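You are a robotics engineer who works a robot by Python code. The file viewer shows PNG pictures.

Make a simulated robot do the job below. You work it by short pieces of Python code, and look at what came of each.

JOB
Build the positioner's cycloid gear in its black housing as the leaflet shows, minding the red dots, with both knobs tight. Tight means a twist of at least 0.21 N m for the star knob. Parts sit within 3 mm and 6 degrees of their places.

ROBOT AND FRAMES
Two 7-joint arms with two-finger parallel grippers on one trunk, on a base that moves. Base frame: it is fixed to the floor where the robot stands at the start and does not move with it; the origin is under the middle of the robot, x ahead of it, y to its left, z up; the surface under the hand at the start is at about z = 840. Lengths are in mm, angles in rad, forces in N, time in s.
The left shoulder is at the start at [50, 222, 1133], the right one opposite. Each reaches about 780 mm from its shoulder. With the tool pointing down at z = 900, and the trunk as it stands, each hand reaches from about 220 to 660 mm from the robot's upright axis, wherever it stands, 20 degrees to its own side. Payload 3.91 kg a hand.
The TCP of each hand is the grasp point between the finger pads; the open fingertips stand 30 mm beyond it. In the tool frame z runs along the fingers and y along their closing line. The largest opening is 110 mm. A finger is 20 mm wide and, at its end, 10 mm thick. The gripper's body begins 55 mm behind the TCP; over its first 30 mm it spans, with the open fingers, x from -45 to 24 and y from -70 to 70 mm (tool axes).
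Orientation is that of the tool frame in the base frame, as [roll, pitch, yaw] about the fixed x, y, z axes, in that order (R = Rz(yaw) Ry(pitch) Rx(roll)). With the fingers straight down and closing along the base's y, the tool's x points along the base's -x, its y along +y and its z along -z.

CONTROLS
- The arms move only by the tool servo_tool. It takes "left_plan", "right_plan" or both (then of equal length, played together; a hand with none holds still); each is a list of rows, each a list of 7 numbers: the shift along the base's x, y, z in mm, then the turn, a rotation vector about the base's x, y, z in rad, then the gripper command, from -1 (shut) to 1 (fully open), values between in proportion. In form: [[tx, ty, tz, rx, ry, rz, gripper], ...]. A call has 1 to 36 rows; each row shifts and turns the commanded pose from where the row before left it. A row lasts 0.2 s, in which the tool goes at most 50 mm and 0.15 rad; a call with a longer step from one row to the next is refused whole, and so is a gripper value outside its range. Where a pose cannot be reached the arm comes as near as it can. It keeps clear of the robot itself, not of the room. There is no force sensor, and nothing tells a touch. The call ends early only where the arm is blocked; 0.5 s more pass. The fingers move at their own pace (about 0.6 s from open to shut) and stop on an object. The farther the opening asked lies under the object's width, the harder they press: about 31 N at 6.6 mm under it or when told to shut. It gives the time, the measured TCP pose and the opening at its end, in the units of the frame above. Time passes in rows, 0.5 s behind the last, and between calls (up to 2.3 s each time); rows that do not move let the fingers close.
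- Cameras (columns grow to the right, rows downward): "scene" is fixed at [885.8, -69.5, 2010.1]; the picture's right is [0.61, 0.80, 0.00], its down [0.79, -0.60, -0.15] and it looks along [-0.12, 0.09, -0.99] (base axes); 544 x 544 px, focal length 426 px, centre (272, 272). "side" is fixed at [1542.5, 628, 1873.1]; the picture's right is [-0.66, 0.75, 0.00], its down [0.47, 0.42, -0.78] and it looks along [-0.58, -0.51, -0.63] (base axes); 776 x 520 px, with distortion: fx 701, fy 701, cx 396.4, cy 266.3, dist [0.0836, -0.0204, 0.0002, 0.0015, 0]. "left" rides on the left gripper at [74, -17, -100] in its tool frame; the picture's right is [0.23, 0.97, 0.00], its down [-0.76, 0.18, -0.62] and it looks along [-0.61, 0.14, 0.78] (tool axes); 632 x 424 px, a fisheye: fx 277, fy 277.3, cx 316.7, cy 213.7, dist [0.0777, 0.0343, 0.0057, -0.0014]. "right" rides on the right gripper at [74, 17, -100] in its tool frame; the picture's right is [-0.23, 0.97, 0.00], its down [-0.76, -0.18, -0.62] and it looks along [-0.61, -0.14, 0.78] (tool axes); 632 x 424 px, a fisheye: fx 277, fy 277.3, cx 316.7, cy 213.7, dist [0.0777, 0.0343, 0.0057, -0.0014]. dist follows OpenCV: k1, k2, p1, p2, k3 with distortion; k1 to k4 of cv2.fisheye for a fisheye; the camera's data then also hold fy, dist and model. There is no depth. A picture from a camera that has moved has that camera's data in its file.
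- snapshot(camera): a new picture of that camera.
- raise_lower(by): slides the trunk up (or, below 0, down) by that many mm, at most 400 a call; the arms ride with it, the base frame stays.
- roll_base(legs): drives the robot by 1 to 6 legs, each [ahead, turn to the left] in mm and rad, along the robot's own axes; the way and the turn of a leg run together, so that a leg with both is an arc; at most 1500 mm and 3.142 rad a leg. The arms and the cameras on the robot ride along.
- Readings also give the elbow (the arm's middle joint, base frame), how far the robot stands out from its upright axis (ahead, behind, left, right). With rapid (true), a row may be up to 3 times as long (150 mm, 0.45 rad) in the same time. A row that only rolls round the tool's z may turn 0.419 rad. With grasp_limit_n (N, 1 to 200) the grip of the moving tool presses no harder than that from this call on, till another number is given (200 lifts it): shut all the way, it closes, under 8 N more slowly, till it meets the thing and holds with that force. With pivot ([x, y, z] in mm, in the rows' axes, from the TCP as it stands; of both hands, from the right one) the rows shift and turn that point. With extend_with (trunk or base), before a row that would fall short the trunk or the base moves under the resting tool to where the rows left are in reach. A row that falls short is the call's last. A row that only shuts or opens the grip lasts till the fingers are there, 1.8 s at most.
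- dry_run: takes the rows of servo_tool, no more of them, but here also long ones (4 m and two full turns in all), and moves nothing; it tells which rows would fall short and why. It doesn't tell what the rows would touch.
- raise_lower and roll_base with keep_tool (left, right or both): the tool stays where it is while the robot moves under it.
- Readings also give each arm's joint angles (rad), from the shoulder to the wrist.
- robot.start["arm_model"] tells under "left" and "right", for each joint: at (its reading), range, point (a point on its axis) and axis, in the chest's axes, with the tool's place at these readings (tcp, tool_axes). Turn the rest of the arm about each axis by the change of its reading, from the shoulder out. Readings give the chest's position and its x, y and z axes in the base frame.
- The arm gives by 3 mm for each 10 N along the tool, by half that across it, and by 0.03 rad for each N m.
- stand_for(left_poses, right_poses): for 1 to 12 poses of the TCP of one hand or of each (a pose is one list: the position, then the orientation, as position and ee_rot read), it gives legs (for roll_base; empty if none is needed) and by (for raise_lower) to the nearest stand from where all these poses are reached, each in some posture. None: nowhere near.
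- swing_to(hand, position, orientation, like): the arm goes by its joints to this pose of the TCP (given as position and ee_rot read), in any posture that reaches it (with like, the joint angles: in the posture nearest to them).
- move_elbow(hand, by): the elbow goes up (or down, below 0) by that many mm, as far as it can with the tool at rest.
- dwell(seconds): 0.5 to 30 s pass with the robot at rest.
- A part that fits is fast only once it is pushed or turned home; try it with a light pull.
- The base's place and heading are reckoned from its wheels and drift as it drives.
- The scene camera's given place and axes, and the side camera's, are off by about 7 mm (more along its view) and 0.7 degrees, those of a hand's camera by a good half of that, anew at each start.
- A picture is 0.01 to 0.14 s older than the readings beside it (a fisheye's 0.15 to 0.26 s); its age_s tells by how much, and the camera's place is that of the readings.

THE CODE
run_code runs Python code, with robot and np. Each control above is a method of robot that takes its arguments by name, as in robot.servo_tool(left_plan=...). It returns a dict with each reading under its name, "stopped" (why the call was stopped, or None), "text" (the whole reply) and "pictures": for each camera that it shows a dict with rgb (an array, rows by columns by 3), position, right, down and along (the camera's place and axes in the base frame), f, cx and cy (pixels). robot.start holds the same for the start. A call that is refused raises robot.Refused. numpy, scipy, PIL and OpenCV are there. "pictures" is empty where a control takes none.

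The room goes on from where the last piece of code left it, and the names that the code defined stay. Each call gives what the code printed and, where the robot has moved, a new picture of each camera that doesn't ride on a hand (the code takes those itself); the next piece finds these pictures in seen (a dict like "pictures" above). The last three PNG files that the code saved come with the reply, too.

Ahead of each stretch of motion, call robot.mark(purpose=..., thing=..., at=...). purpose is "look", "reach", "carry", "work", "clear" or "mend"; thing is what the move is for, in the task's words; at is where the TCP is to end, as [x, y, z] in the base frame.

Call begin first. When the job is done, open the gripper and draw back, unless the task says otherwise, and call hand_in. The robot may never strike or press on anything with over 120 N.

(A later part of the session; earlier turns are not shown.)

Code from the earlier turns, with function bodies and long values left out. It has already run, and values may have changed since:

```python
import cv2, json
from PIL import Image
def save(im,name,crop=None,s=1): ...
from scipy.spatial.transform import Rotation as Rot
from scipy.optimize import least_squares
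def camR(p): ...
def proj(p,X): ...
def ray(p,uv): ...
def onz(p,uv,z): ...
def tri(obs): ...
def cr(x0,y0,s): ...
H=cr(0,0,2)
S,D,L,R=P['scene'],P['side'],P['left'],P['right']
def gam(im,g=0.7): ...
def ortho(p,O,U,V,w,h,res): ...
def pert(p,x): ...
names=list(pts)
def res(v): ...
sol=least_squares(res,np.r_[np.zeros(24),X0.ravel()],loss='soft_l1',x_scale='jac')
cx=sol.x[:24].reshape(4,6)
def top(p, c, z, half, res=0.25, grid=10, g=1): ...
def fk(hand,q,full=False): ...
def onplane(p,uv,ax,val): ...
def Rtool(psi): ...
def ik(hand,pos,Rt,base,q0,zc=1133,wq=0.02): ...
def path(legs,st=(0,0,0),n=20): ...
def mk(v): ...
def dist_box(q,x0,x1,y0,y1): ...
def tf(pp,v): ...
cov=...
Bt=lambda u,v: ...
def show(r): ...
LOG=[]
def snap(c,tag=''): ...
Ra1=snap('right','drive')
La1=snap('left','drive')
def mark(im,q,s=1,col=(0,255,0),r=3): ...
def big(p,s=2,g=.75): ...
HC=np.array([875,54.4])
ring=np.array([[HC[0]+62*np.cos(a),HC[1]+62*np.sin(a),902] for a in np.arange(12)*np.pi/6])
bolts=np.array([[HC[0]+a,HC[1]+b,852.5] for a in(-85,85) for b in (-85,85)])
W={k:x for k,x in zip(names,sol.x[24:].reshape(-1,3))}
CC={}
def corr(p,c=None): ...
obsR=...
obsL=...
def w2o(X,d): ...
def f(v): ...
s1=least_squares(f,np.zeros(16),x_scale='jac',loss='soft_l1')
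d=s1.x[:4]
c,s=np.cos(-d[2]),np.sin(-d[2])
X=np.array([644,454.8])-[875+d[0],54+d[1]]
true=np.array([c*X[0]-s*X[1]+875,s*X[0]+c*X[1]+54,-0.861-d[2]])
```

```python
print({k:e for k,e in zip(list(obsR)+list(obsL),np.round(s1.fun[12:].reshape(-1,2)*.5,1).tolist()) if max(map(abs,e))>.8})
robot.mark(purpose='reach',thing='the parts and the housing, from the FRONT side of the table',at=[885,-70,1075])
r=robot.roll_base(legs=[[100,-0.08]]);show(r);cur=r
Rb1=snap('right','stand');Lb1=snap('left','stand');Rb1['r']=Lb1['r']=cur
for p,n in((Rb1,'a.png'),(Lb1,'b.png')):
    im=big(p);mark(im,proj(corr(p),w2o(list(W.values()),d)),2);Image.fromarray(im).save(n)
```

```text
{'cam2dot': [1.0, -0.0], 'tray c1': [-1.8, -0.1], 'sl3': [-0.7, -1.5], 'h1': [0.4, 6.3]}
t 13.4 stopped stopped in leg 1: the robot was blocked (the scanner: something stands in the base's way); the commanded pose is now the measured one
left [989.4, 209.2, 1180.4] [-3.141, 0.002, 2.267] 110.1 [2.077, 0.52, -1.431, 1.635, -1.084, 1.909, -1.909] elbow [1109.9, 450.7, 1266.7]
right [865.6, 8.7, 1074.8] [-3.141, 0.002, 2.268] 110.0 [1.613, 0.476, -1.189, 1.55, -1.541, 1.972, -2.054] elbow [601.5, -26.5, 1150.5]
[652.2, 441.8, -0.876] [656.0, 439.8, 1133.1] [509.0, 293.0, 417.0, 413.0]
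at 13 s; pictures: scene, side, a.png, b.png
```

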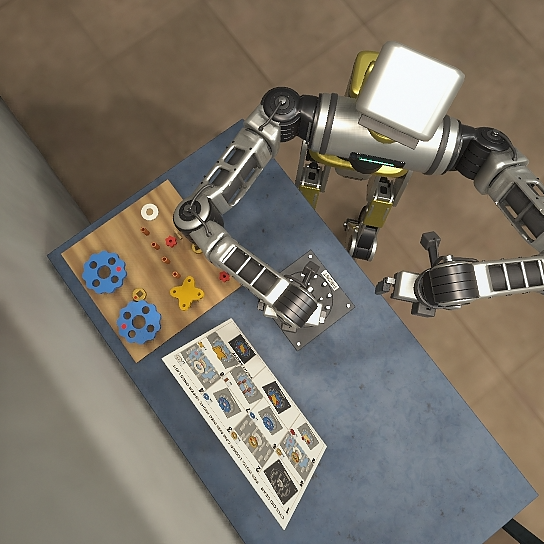

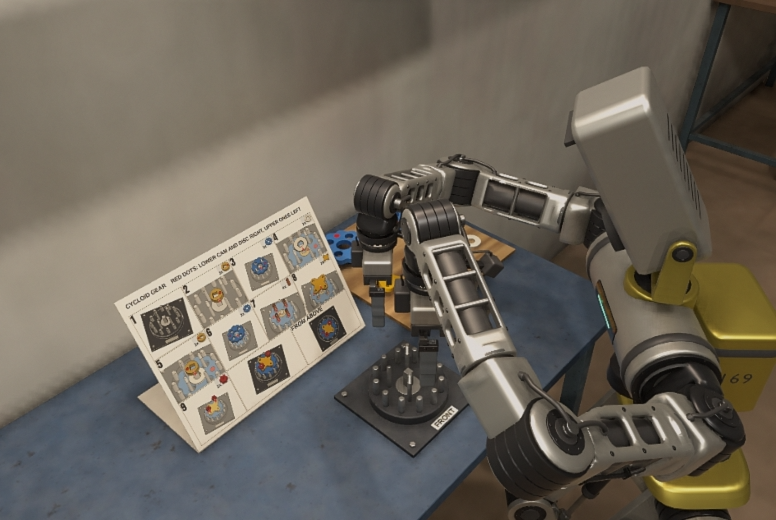

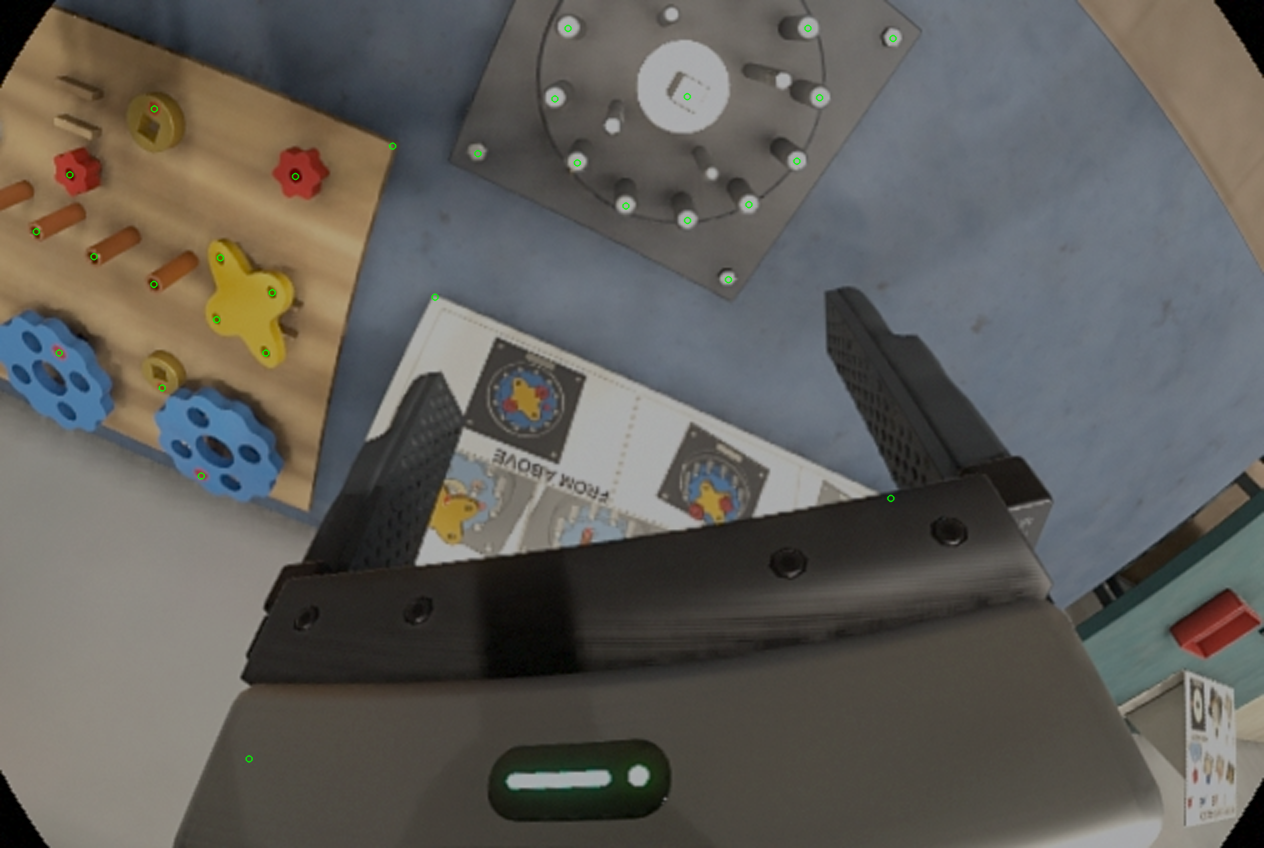

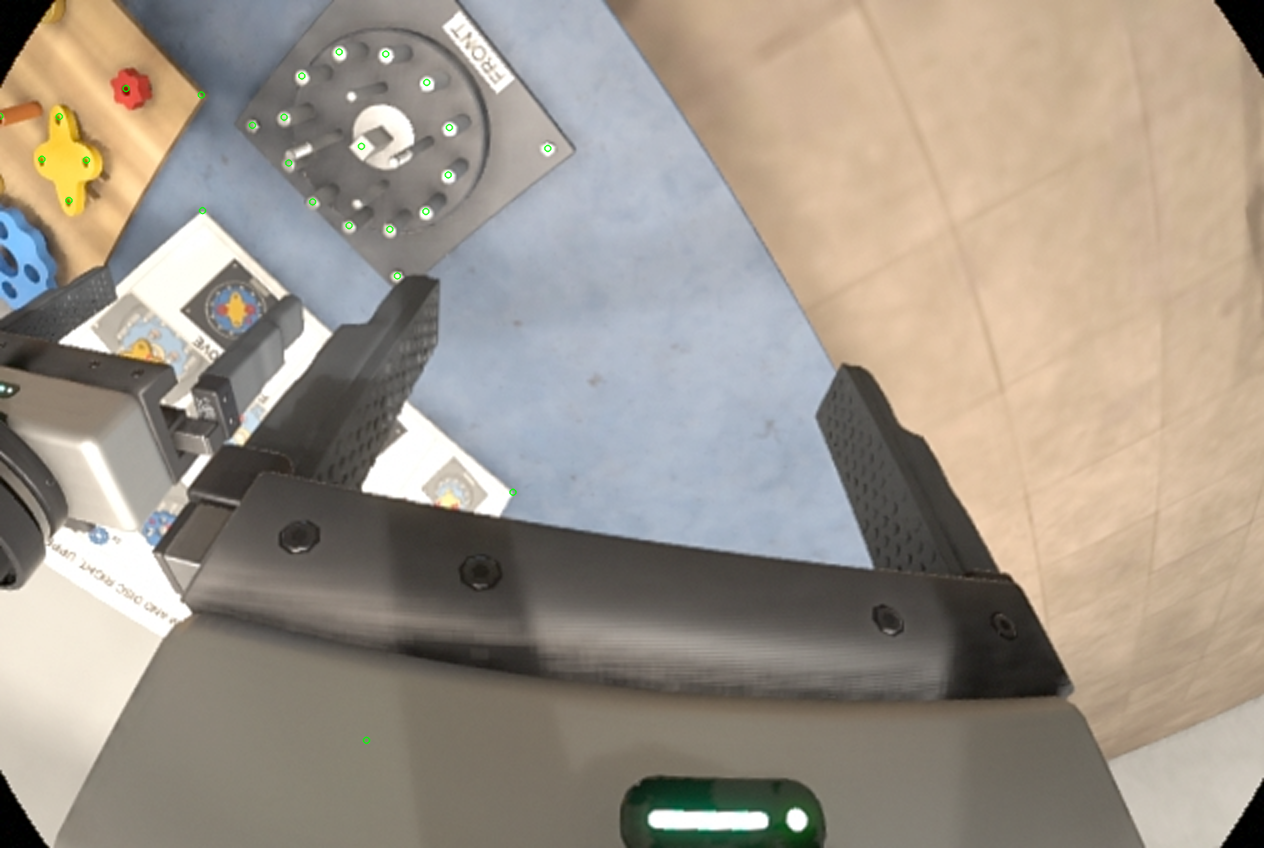

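```python
def eul(Rm): return Rot.from_matrix(Rm).as_euler('xyz').tolist()
def pose(Xw,psi): return w2o(Xw,d)[0].tolist()+eul(Rtool(psi))
def o2w(X,d):
    c,s=np.cos(-d[2]),np.sin(-d[2]);X=np.array(X[:2])-[875+d[0],54+d[1]]
    return np.array([c*X[0]-s*X[1]+875,s*X[0]+c*X[1]+54])
tb=np.r_[o2w([655,440.5],d),-0.877-d[2]];print(tb)
base_set=[pose([875,54,905],90),pose([875,54,1000],90),pose([421,-141,878],0),pose([587,-90,880],0)]
for nm,ex in [('none',[]),('A',[pose([510,-299,905],-26)]),('Bnear',[pose([672,-300,905],-20)]),('B',[pose([647,-366,905],-20)]),('B+',[pose([647,-390,905],-20)]),('B++',[pose([647,-420,905],-20)])]:
    for bs in (base_set,[]):
        if not bs+ex: continue
        r=robot.stand_for(right_poses=bs+ex)
        e=path(r['legs'],tb)[-1] if r['legs'] else None
        print(nm,len(bs),r['legs'],r['by'],e)
```

```text
[657.426 417.267  -0.849]
none 4 [] 0.0 None
A 4 [] 0.0 None
A 0 [[75.0, 0.0], [0.0, 0.262]] -200.0 [706.966 360.957  -0.587]
Bnear 4 [[75.0, 0.0], [0.0, 0.262]] -200.0 [706.966 360.957  -0.587]
Bnear 0 [[75.0, 0.0], [0.0, 0.262]] -200.0 [706.966 360.957  -0.587]
B 4 [[75.0, 0.0], [0.0, 0.262]] -200.0 [706.966 360.957  -0.587]
B 0 [[75.0, 0.0], [0.0, 0.524]] -200.0 [706.966 360.957  -0.325]
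B+ 4 [[75.0, 0.0], [0.0, 0.524]] -200.0 [706.966 360.957  -0.325]
B+ 0 [[75.0, 0.0], [0.0, 0.524]] -200.0 [706.966 360.957  -0.325]
B++ 4 None None None
B++ 0 [[0.0, -1.571], [825.0, 0.0], [0.0, 3.142]] 0.0 [  37.907 -127.546    0.722]
at 13 s; pictures: scene, side
```

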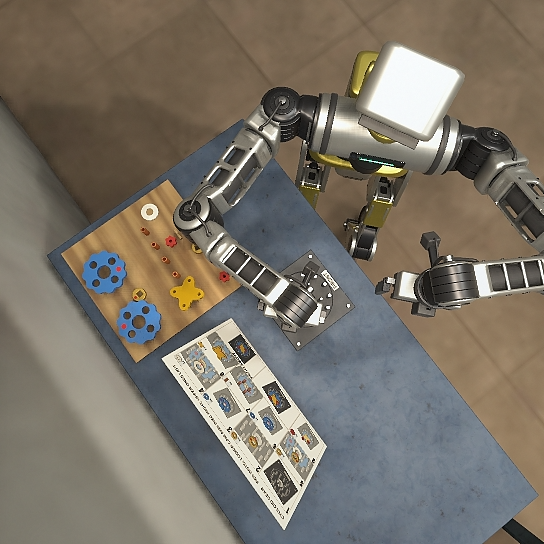

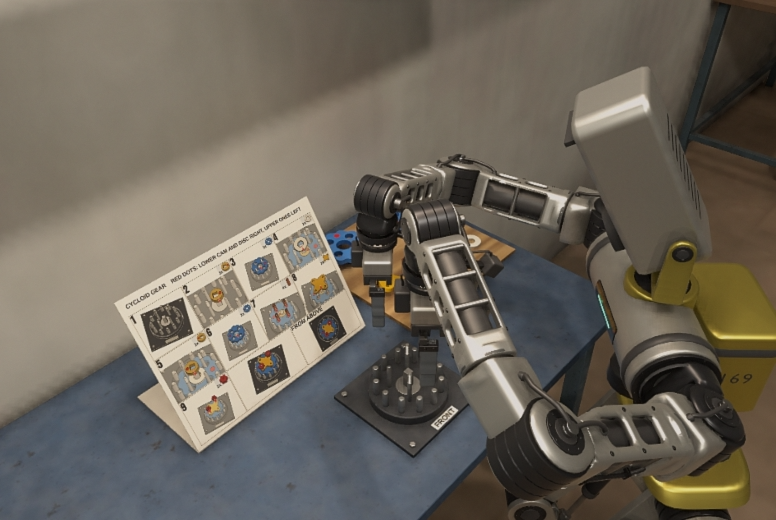

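```python
def Rof(r,h): return Rot.from_euler('xyz',r[h+'_ee_rot']).as_matrix()
def psi_of(Rm): return np.degrees(np.arctan2(Rm[1,0],Rm[0,0]))
def dry(h,wps):
    p=np.array(cur[h+'_position']);Rm=Rof(cur,h);rows=[]
    for X,Rt in wps:
        rows.append((np.array(X)-p).tolist()+Rot.from_matrix(Rt@Rm.T).as_rotvec().tolist()+[1]);p=np.array(X);Rm=Rt
    r=robot.dry_run(**{h+'_plan':rows});return r['text']
mid=(w2o([590,-90,1000],d)[0],Rtool(40))
for nm,X,ps in [('A',[510,-299,905],-26),('cam2',[596,-295,880],0),('Bnear',[672,-300,905],-20),('B-20',[650,-330,905],-20),('B-10',[648,-345,905],-20),('B',[647,-366,905],-20)]:
    Xo=w2o(X,d)[0];print(nm,dry('right',[mid,(Xo+[0,0,60],Rtool(ps)),(Xo,Rtool(ps))]),'\n')
```

```text
A every row is in reach 

cam2 every row is in reach 

Bnear every row is in reach 

B-20 every row is in reach 

B-10 right hand would fall short: row 3 (row 3: the arm is stretched; short by 21.0 mm and 0.0 rad; no clear posture reaches the last pose from here; it does with the base 100.0 mm ahead and 0.0 to the left; it does with the tool turned by [-0.244, -0.105, 0.0] rad about the base axes; with extend_with the robot looks for a place from which the rows are in reach) 

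B right hand would fall short: row 2, 3 (row 2: the arm is stretched; short by 23.0 mm and 0.07 rad; no clear posture reaches the last pose from here; it does with the base 100.0 mm ahead and 0.0 to the left; it does with the tool turned by [-0.471, -0.227, 0.0] rad about the base axes; with extend_with the robot looks for a place from which the rows are in reach)
at 13 s; pictures: scene, side
```

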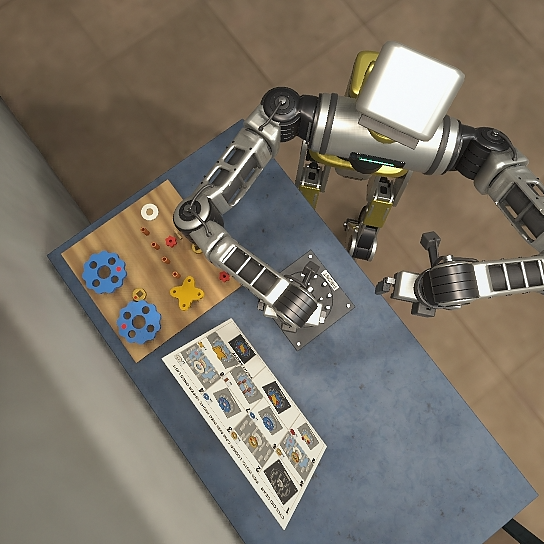

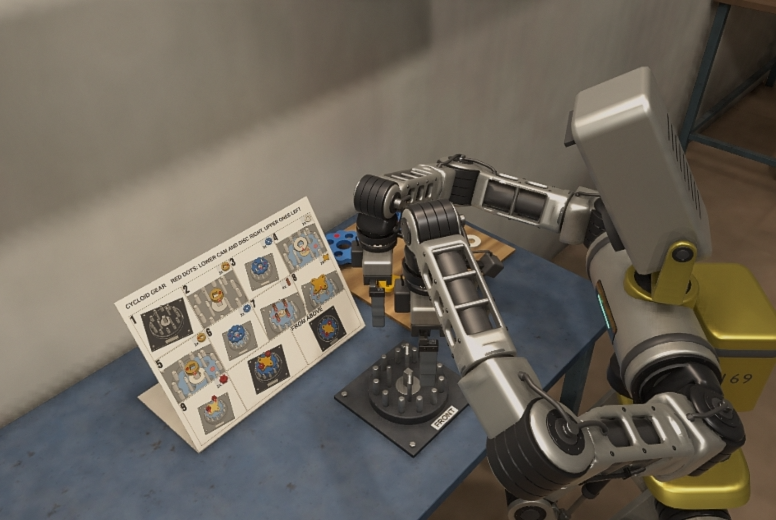

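```python
def Rs(s): return Rot.from_rotvec([s[4],s[5],0]).as_matrix()@Rtool(s[3])
def state_of(r,h,psi_near=0):
    Rm=Rof(r,h);z=Rm[:,2];ax=np.cross([0,0,-1],z);n=np.linalg.norm(ax);t=ax/max(n,1e-12)*np.arctan2(n,-z[2])
    ps=psi_of(Rot.from_rotvec(t).as_matrix().T@Rm);ps=psi_near+(ps-psi_near+180)%360-180
    return np.r_[r[h+'_position'],ps,t[:2],r[h+'_grip_width']]
CMD={'left':state_of(cur,'left',130),'right':state_of(cur,'right',130)}
for h in CMD: CMD[h][6]=110
def plan(s0,wps,v=40,w=0.13,blend=30,minrows=1,acc=2.0):
    Pn=[np.array(s0,float)]+[np.array(x,float) for x in wps]
    def ln(a,b):
        dd=b-a;return max(np.linalg.norm(dd[:3])/v,np.linalg.norm([np.radians(dd[3]),dd[4],dd[5]])/w,1e-6)
    dense=[Pn[0]]
    for i in range(1,len(Pn)-1):
        a,b,c=Pn[i-1:i+2];bl=blend[i-1] if np.ndim(blend) else blend
        fa=min(.5 if i>1 else .8,bl/max(np.linalg.norm((b-a)[:3]),1e-6));fc=min(.5 if i<len(Pn)-2 else .8,bl/max(np.linalg.norm((c-b)[:3]),1e-6))
        p0=b+(a-b)*fa;p2=b+(c-b)*fc
        for t in np.linspace(0,1,12): dense.append((1-t)**2*p0+2*t*(1-t)*b+t*t*p2)
    dense.append(Pn[-1]);dense=np.array(dense)
    sl=np.r_[0,np.cumsum([ln(a,b) for a,b in zip(dense[:-1],dense[1:])])];Lr=sl[-1]
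    n=max(minrows,int(np.ceil(Lr+min(acc,Lr))));ta=min(acc,n/2);vm=Lr/(n-ta);t=np.arange(1,n+1)
    u=np.where(t<ta,vm*t*t/2/ta,np.where(t>n-ta,Lr-vm*(n-t)**2/2/ta,vm*(t-ta/2)))
    return np.stack([np.interp(u,sl,dense[:,k]) for k in range(7)],1)
def rows_of(s0,ss):
    rows=[];a=s0
    for b in ss:
        rows.append((b[:3]-a[:3]).tolist()+Rot.from_matrix(Rs(b)@Rs(a).T).as_rotvec().tolist()+[float(np.clip(b[6]/55-1,-1,1))]);a=b
    return rows
def run(h,ss,quiet=False,**kw):
    global cur
    ss=np.array(ss,float)
    for i in range(0,len(ss),36):
        part=ss[i:i+36]
        r=robot.servo_tool(**{h+'_plan':rows_of(CMD[h],part)},**kw);cur={k:v for k,v in r.items() if k!='pictures'}
        CMD[h]=part[-1].copy();m=state_of(cur,h,CMD[h][3])
        if r['stopped']:
            print('STOPPED',r['text']);CMD[h][:6]=m[:6];return m
    if not quiet: print('t',cur['t'],'cmd',CMD[h],'\n   meas-cmd',(m-CMD[h])[:6],'width',m[6],'q',cur[h+'_joint angles'],'chest',cur['chest position'])
    return m
def go(h,wps,v=40,w=0.13,blend=30,minrows=1,acc=2.0,quiet=False,**kw): return run(h,plan(CMD[h],wps,v,w,blend,minrows,acc),quiet,**kw)
def dryp(h,ss): return robot.dry_run(**{h+'_plan':rows_of(CMD[h],ss)})['text']
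def snap(c,tag=''):
    p=dict(robot.snapshot(camera=c)['pictures'][c]);p['r']=cur;p['tag']=tag;p['cam']=c;LOG.append(p);return p
# hand camera in the tool frame
HE={}
for nm,p in (('left',Lb1),('right',Rb1)):
    Rt=Rof(cur,nm);HE[nm]=(Rt.T@(p['position']-cur[nm+'_position']),camR(p)@Rt);print(HE[nm])
def vcam(h,s):
    p=dict(Lb1 if h=='left' else Rb1);Rt=Rs(s);p['position']=s[:3]+Rt@HE[h][0];p['right'],p['down'],p['along']=HE[h][1]@Rt.T;return p
Hc=w2o([875,54.4,900],d)[0];camt=w2o([1105,116,1030],d)[0]
def f(v):
    p=vcam('left',np.r_[v,0]);return np.r_[p['position']-camt,proj(p,Hc)[0]-[535,185],v[4:]*20]
s=least_squares(f,[1130,200,930,270,0,0]);obs_s=np.r_[s.x,0];print(obs_s,s.fun,Hc)
ssL=plan(CMD['left'],[np.r_[obs_s[:2],1090,230,0,0,30],obs_s],blend=100);print(len(ssL),dryp('left',ssL))
Rt=Rs(obs_s)
for v in [(0,0,30),(24,70,-55),(-45,70,-55),(24,70,-100),(74,-17,-100),(0,0,-190)]: print(v,obs_s[:3]+Rt@v-[Hc[0],Hc[1],0])
```

```text
(array([ 73.898, -18.541, -99.437]), array([[ 0.228,  0.974, -0.   ],
       [-0.762,  0.179, -0.623],
       [-0.606,  0.142,  0.783]]))
(array([  74.852,   16.232, -100.86 ]), array([[-0.228,  0.974, -0.002],
       [-0.762, -0.18 , -0.622],
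       [-0.606, -0.14 ,  0.783]]))
[1024.803  177.948  937.636  299.78    -0.041    0.171    0.   ] [-0.121 -0.029  0.227  0.151  0.154 -0.815  3.418] [862.429  71.74  898.564]
25 every row is in reach
(0, 0, 30) [157.273 104.993 908.098]
(24, 70, -55) [ 123.795   53.055 1002.346]
(-45, 70, -55) [  89.815  113.012 1005.746]
(24, 70, -100) [ 131.446   54.878 1046.653]
(74, -17, -100) [ 230.329   54.344 1029.599]
(0, 0, -190) [ 194.679  113.907 1124.712]
at 13 s; pictures: scene, side
```

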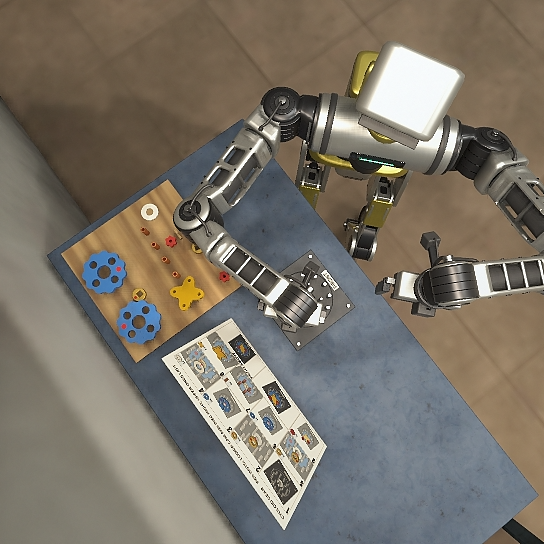

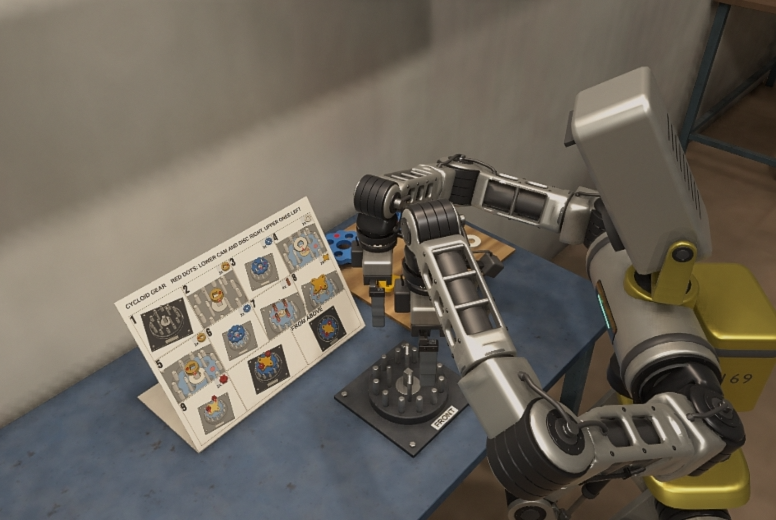

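```python
HE={'left':(np.array([74,-17,-100.]),HE['left'][1]),'right':(np.array([74,17,-100.]),HE['right'][1])}
camt=w2o([1138,112,1040],d)[0]
s=least_squares(f,[1130,200,930,270,0,0]);obs_s=np.r_[s.x,0];print(obs_s,s.fun)
Rt=Rs(obs_s)
for v in [(0,0,30),(24,70,-55),(-45,70,-55),(24,70,-100),(74,-17,-100),(0,0,-190)]: print(v,obs_s[:3]+Rt@v-[Hc[0],Hc[1],0])
a=CMD['left'];mid=a+(obs_s-a)*.55;mid[:2]=obs_s[:2]+[0,10];mid[2]=1075
ssL=plan(CMD['left'],[mid,obs_s],blend=100,w=.145);t=dryp('left',ssL);print(len(ssL),t)
if 'every row' in t:
    robot.mark(purpose='look',thing='the housing: left camera set beside it to watch the fits, clear of the right arm',at=obs_s[:3].tolist())
    run('left',ssL)
    Lc=snap('left','obs');im=big(Lc,2,1);mark(im,proj(corr(Lc),w2o(ring,d)),2);Image.fromarray(im).save('a.png');save(Lc['rgb'],'b.png',(440,90,632,290),5)
```

```text
[1059.495  176.597  947.945  297.14    -0.037    0.193    0.   ] [-0.117 -0.022  0.229  0.169  0.172 -0.732  3.85 ]
(0, 0, 30) [191.327 103.766 918.519]
(24, 70, -55) [ 157.377   53.783 1013.651]
(-45, 70, -55) [ 126.267  115.255 1017.439]
(24, 70, -100) [ 165.984   55.42  1057.79 ]
(74, -17, -100) [ 264.379   50.263 1038.793]
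(0, 0, -190) [ 233.407  111.766 1134.309]
23 every row is in reach
t 18.4 cmd [1059.495  176.597  947.945  297.14    -0.037    0.193    0.   ] 
   meas-cmd [-1.795  0.503  0.155  0.205 -0.003  0.006] width 0.1 q [1.957, 0.597, -2.11, 1.634, -1.059, 1.182, 0.611] chest [657.6, 439.3, 1132.7]
at 18 s; pictures: scene, side, a.png, b.png
```

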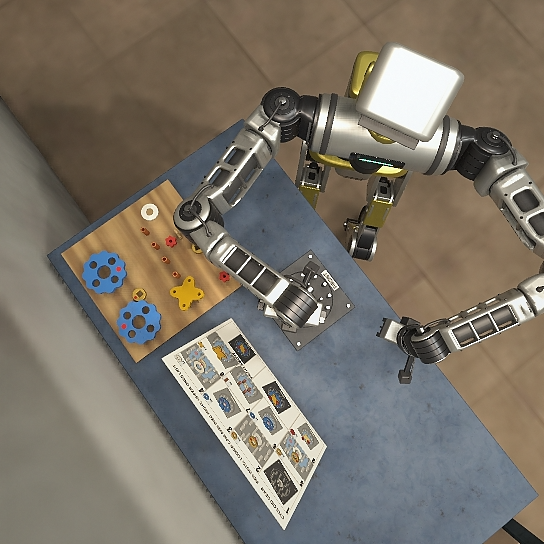

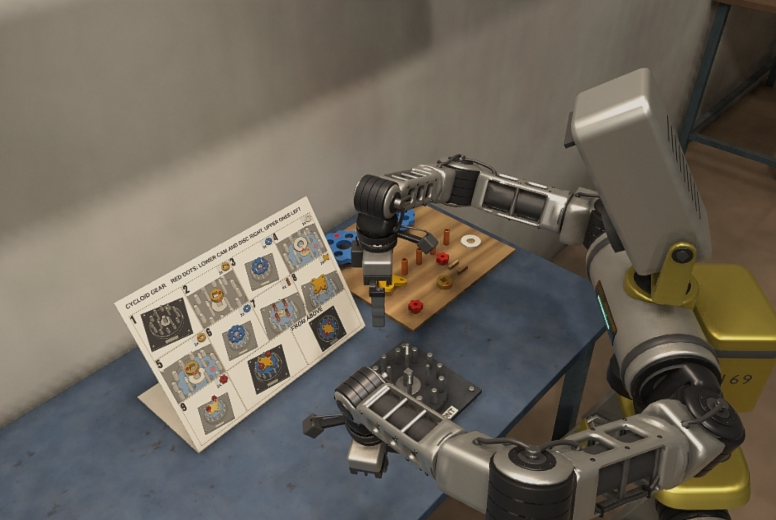

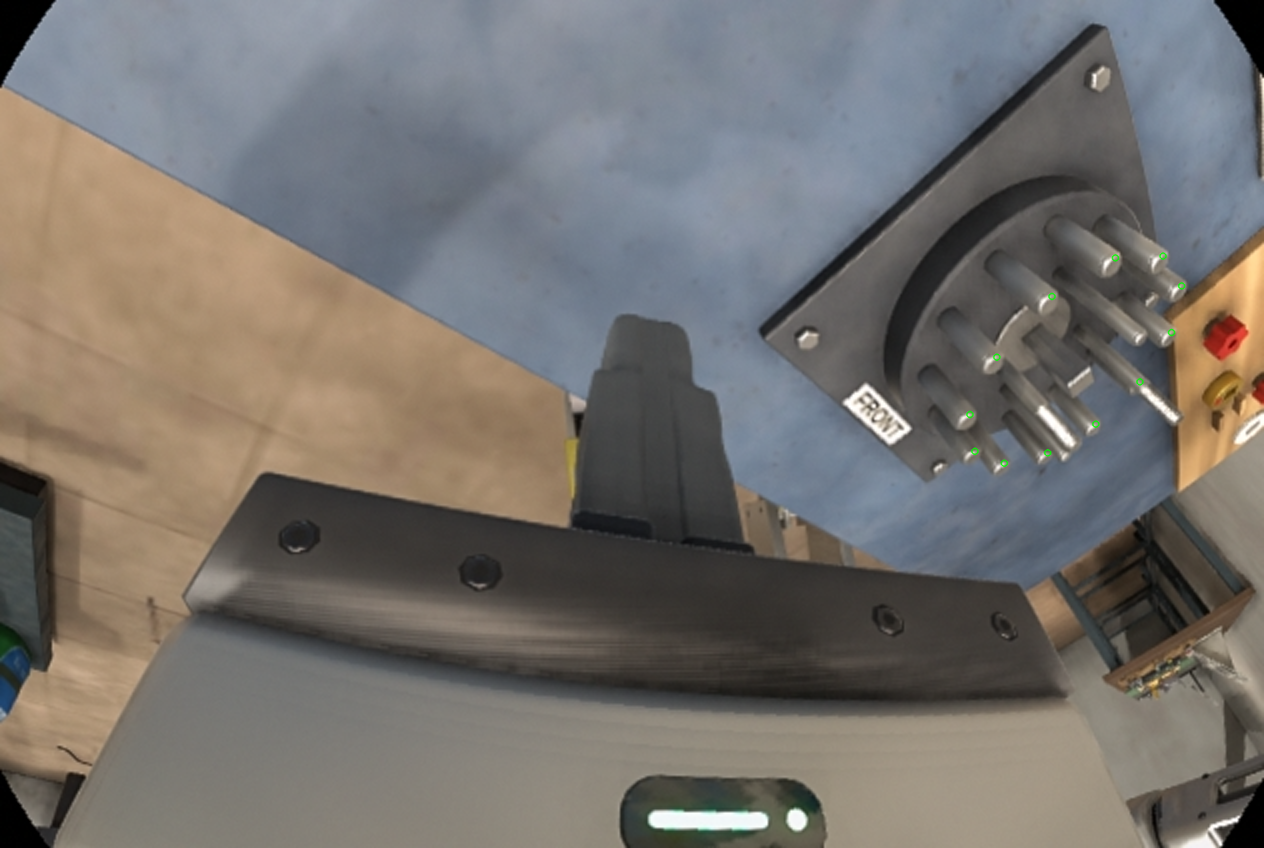

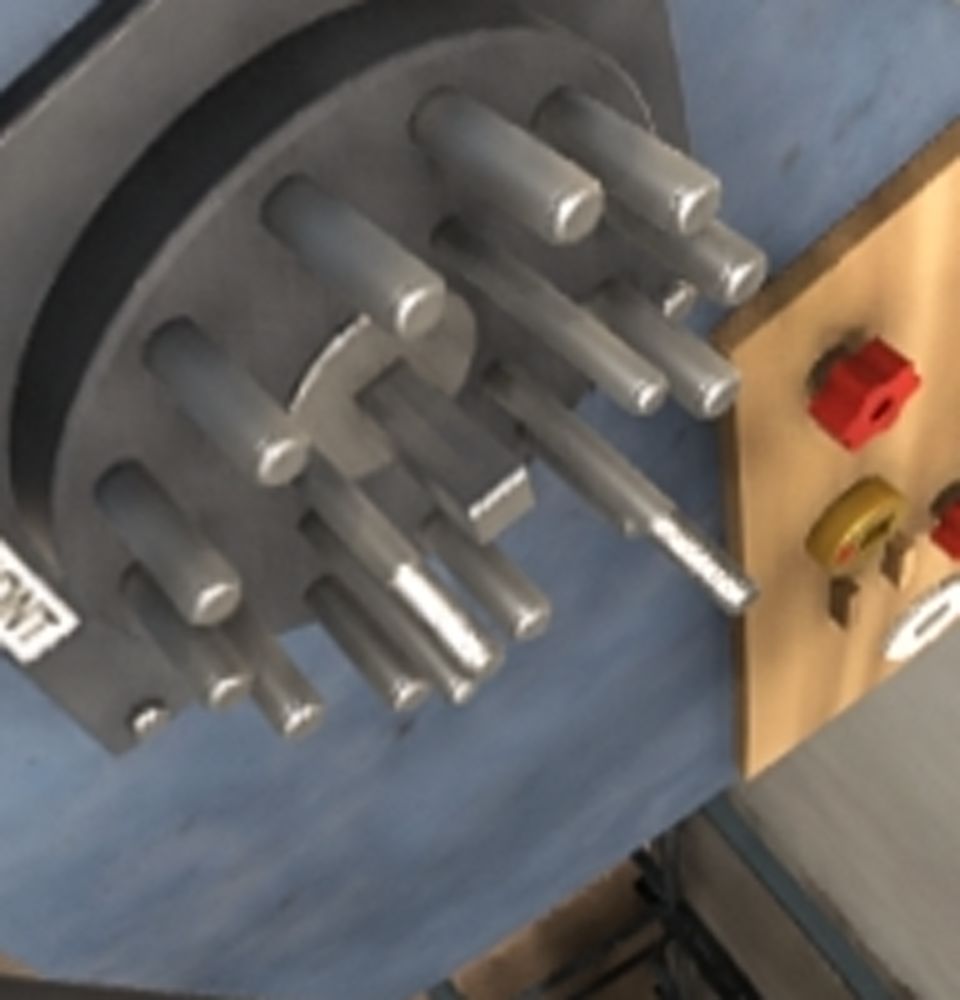

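```python
def view(p,X,half=60,px=600,up=(0,0,1),g=1.):
    # undistorted upright view centred on X; returns picture and a pinhole camera for it
    X=np.array(X,float);a=X-p['position'];dist=np.linalg.norm(a);a/=dist
    rgt=np.cross(a,up);rgt/=np.linalg.norm(rgt);dn=np.cross(a,rgt);fv=px/2/half*dist
    vc={'position':p['position'],'right':rgt,'down':dn,'along':a,'f':fv,'cx':px/2-.5,'cy':px/2-.5}
    uu,vv=np.meshgrid(np.arange(px),np.arange(px));q=proj(p,p['position']+100*ray(vc,np.c_[uu.ravel(),vv.ravel()])).astype(np.float32).reshape(px,px,2)
    return gam(cv2.remap(p['rgb'],q[...,0],q[...,1],cv2.INTER_CUBIC),g).copy(),vc
c1=w2o([585.5,-90,860],d)[0];print(c1)
hov=np.r_[c1[:2],950,-14,0,0,58]
a=CMD['right'];mid=a+(hov-a)*.75;mid[2]=1010
ss=plan(a,[mid,hov],blend=100,w=.145);t=dryp('right',ss);print(len(ss),t)
if 'every row' in t:
    robot.mark(purpose='reach',thing='lower cam',at=[c1[0],c1[1],879])
    run('right',ss)
    R1=snap('right','hov cam1');im=big(R1);mark(im,proj(corr(R1),w2o(list(W.values()),d)),2);Image.fromarray(im).save('a.png')
    Image.fromarray(top(corr(R1),c1,c1[2],35,.1,5,.75)).save('b.png')
```

```text
[569.037 -64.577 858.564]
20 every row is in reach
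t 22.9 cmd [569.037 -64.577 950.    -14.      0.      0.     58.   ] 
   meas-cmd [-1.537  0.577  1.4   -0.324  0.    -0.001] width 58.0 q [1.56, 1.569, -1.529, 2.096, -1.553, 1.599, -0.098] chest [657.5, 439.2, 1133.1]
at 23 s; pictures: scene, side, a.png, b.png
```

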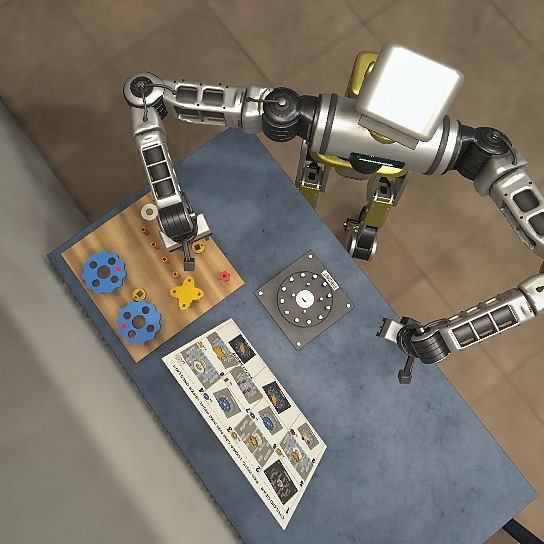

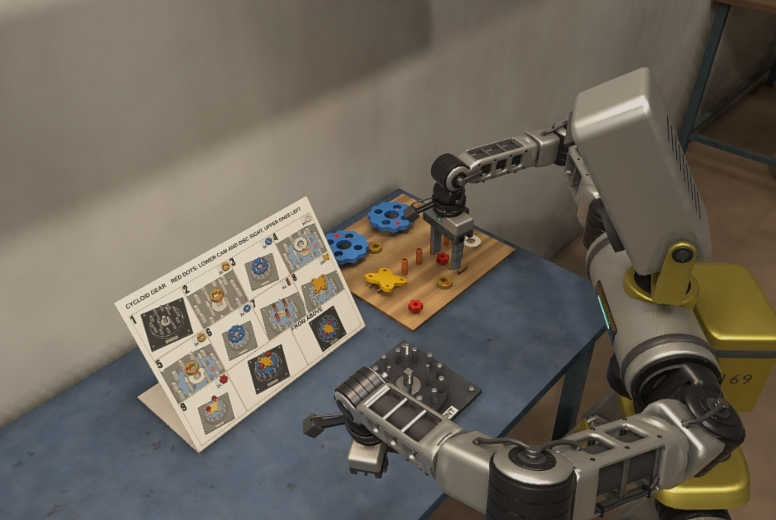

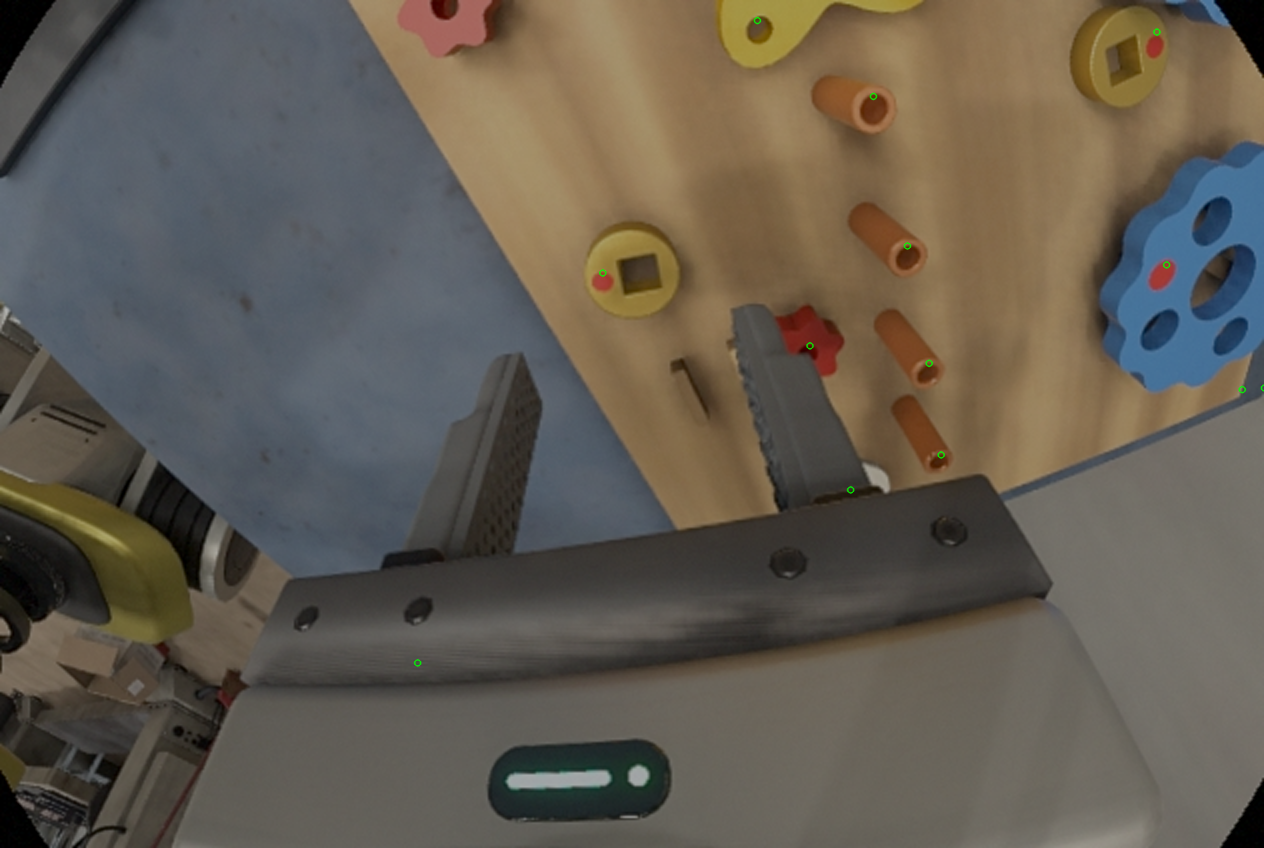

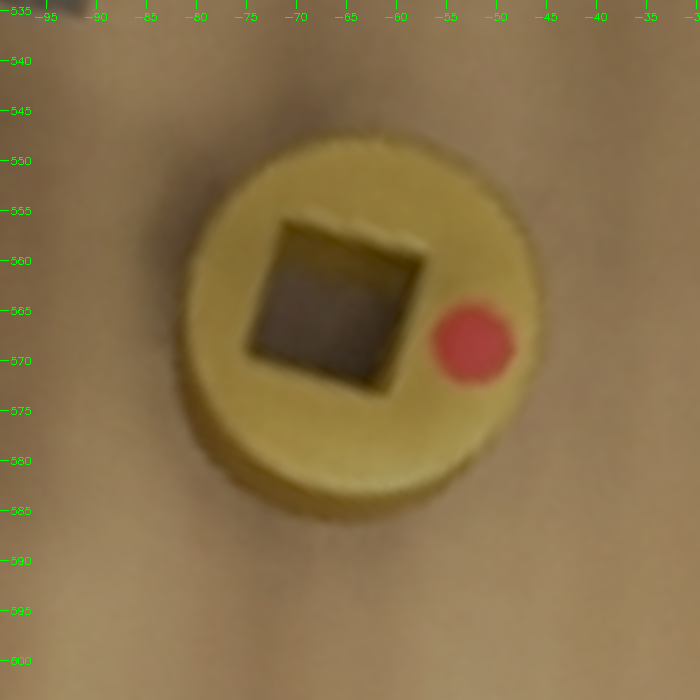

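```python
from scipy.ndimage import map_coordinates,gaussian_filter1d
def chk(p):
    r=p['r'];h=p['cam'];Rt=Rof(r,h);print('cam in tool',Rt.T@(p['position']-r[h+'_position']),np.degrees(Rot.from_matrix((camR(p)@Rt).T@HE[h][1]).as_rotvec()))
    pos,Rf=fk(h,r[h+'_joint angles']);Rb=np.array(r['chest axes']).T
    print('  fk-reading',Rb@pos+r['chest position']-r[h+'_position'],np.degrees(Rot.from_matrix(Rb@Rf@Rt.T).as_rotvec()),r['chest axes'])
R['r']=L['r']=robot.start;R['cam']='right';L['cam']='left'
for p in(R,Rb1,R1,L,Lb1,Lc):chk(p)
print(R1['position'].tolist(),R1['right'].tolist())
def fing(w): return np.array([[x,sy*(w/2+t),z] for sy in(-1,1) for x in(-10,10) for t in(0,10) for z in (30,)])
def toolcam(h,c=None):
    p=vcam(h,np.r_[0,0,0,0,0,0,0.]);p['position']=HE[h][0].copy();p['right'],p['down'],p['along']=HE[h][1];p['cam']=h
    return corr(p,c)
def crop_mark(p,box,s,q=None,g=.7):
    x0,y0,x1,y1=box;im=cv2.resize(gam(p['rgb'],g)[y0:y1,x0:x1],None,fx=s,fy=s,interpolation=cv2.INTER_CUBIC)
    if q is not None: mark(im,np.atleast_2d(q)-[x0,y0],s,r=2)
    return im
tc=toolcam('right')
Image.fromarray(np.vstack([np.hstack([crop_mark(R1,(220,165,290,235),8,proj(tc,fing(58))),crop_mark(R1,(350,135,420,205),8,proj(tc,fing(58)))]),
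 np.hstack([crop_mark(Ra1,(180,170,250,240),8,proj(tc,fing(110))),crop_mark(Ra1,(400,130,470,200),8,proj(tc,fing(110)))])])).save('a.png')
```

```text
cam in tool [  72.888   17.384 -101.039] [ 0.21  -0.05  -0.094]
  fk-reading [ 1.033 -0.361  0.01 ] [-0.028  0.043 -0.117] [[1.0, 0.0, 0.0], [0.0, 1.0, 0.0], [0.0, 0.0, 1.0]]
cam in tool [  74.852   16.232 -100.86 ] [0. 0. 0.]
  fk-reading [-1.989  0.548  0.414] [ 0.009 -0.003 -0.077] [[0.6415, -0.7671, 0.0], [0.7671, 0.6415, 0.0], [0.0, 0.0, 1.0]]
cam in tool [  73.557   17.616 -100.537] [ 0.172 -0.135 -0.029]
  fk-reading [ 0.425 -0.607  0.34 ] [0.13  0.087 0.057] [[0.6415, -0.7671, 0.0], [0.7671, 0.6415, 0.0], [0.0, 0.0, 1.0]]
cam in tool [  73.527  -17.543 -100.419] [-0.118  0.012  0.129]
  fk-reading [0.265 0.425 0.599] [ 0.08   0.031 -0.024] [[1.0, 0.0, 0.0], [0.0, 1.0, 0.0], [0.0, 0.0, 1.0]]
cam in tool [ 73.898 -18.541 -99.437] [0. 0. 0.]
  fk-reading [-2.569 -0.41  -0.178] [ 0.007 -0.029  0.087] [[0.6415, -0.7671, 0.0], [0.7671, 0.6415, 0.0], [0.0, 0.0, 1.0]]
cam in tool [ 74.749 -17.14  -99.32 ] [ 0.019 -0.075  0.076]
  fk-reading [ 0.421 -0.776  0.91 ] [ 0.075 -0.151 -0.023] [[0.6415, -0.7671, 0.0], [0.7671, 0.6415, -0.0002], [0.0001, 0.0001, 1.0]]
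[634.3, -99.3, 1052.0] [-0.4614, -0.8872, -0.0013]
at 23 s; pictures: a.png
```

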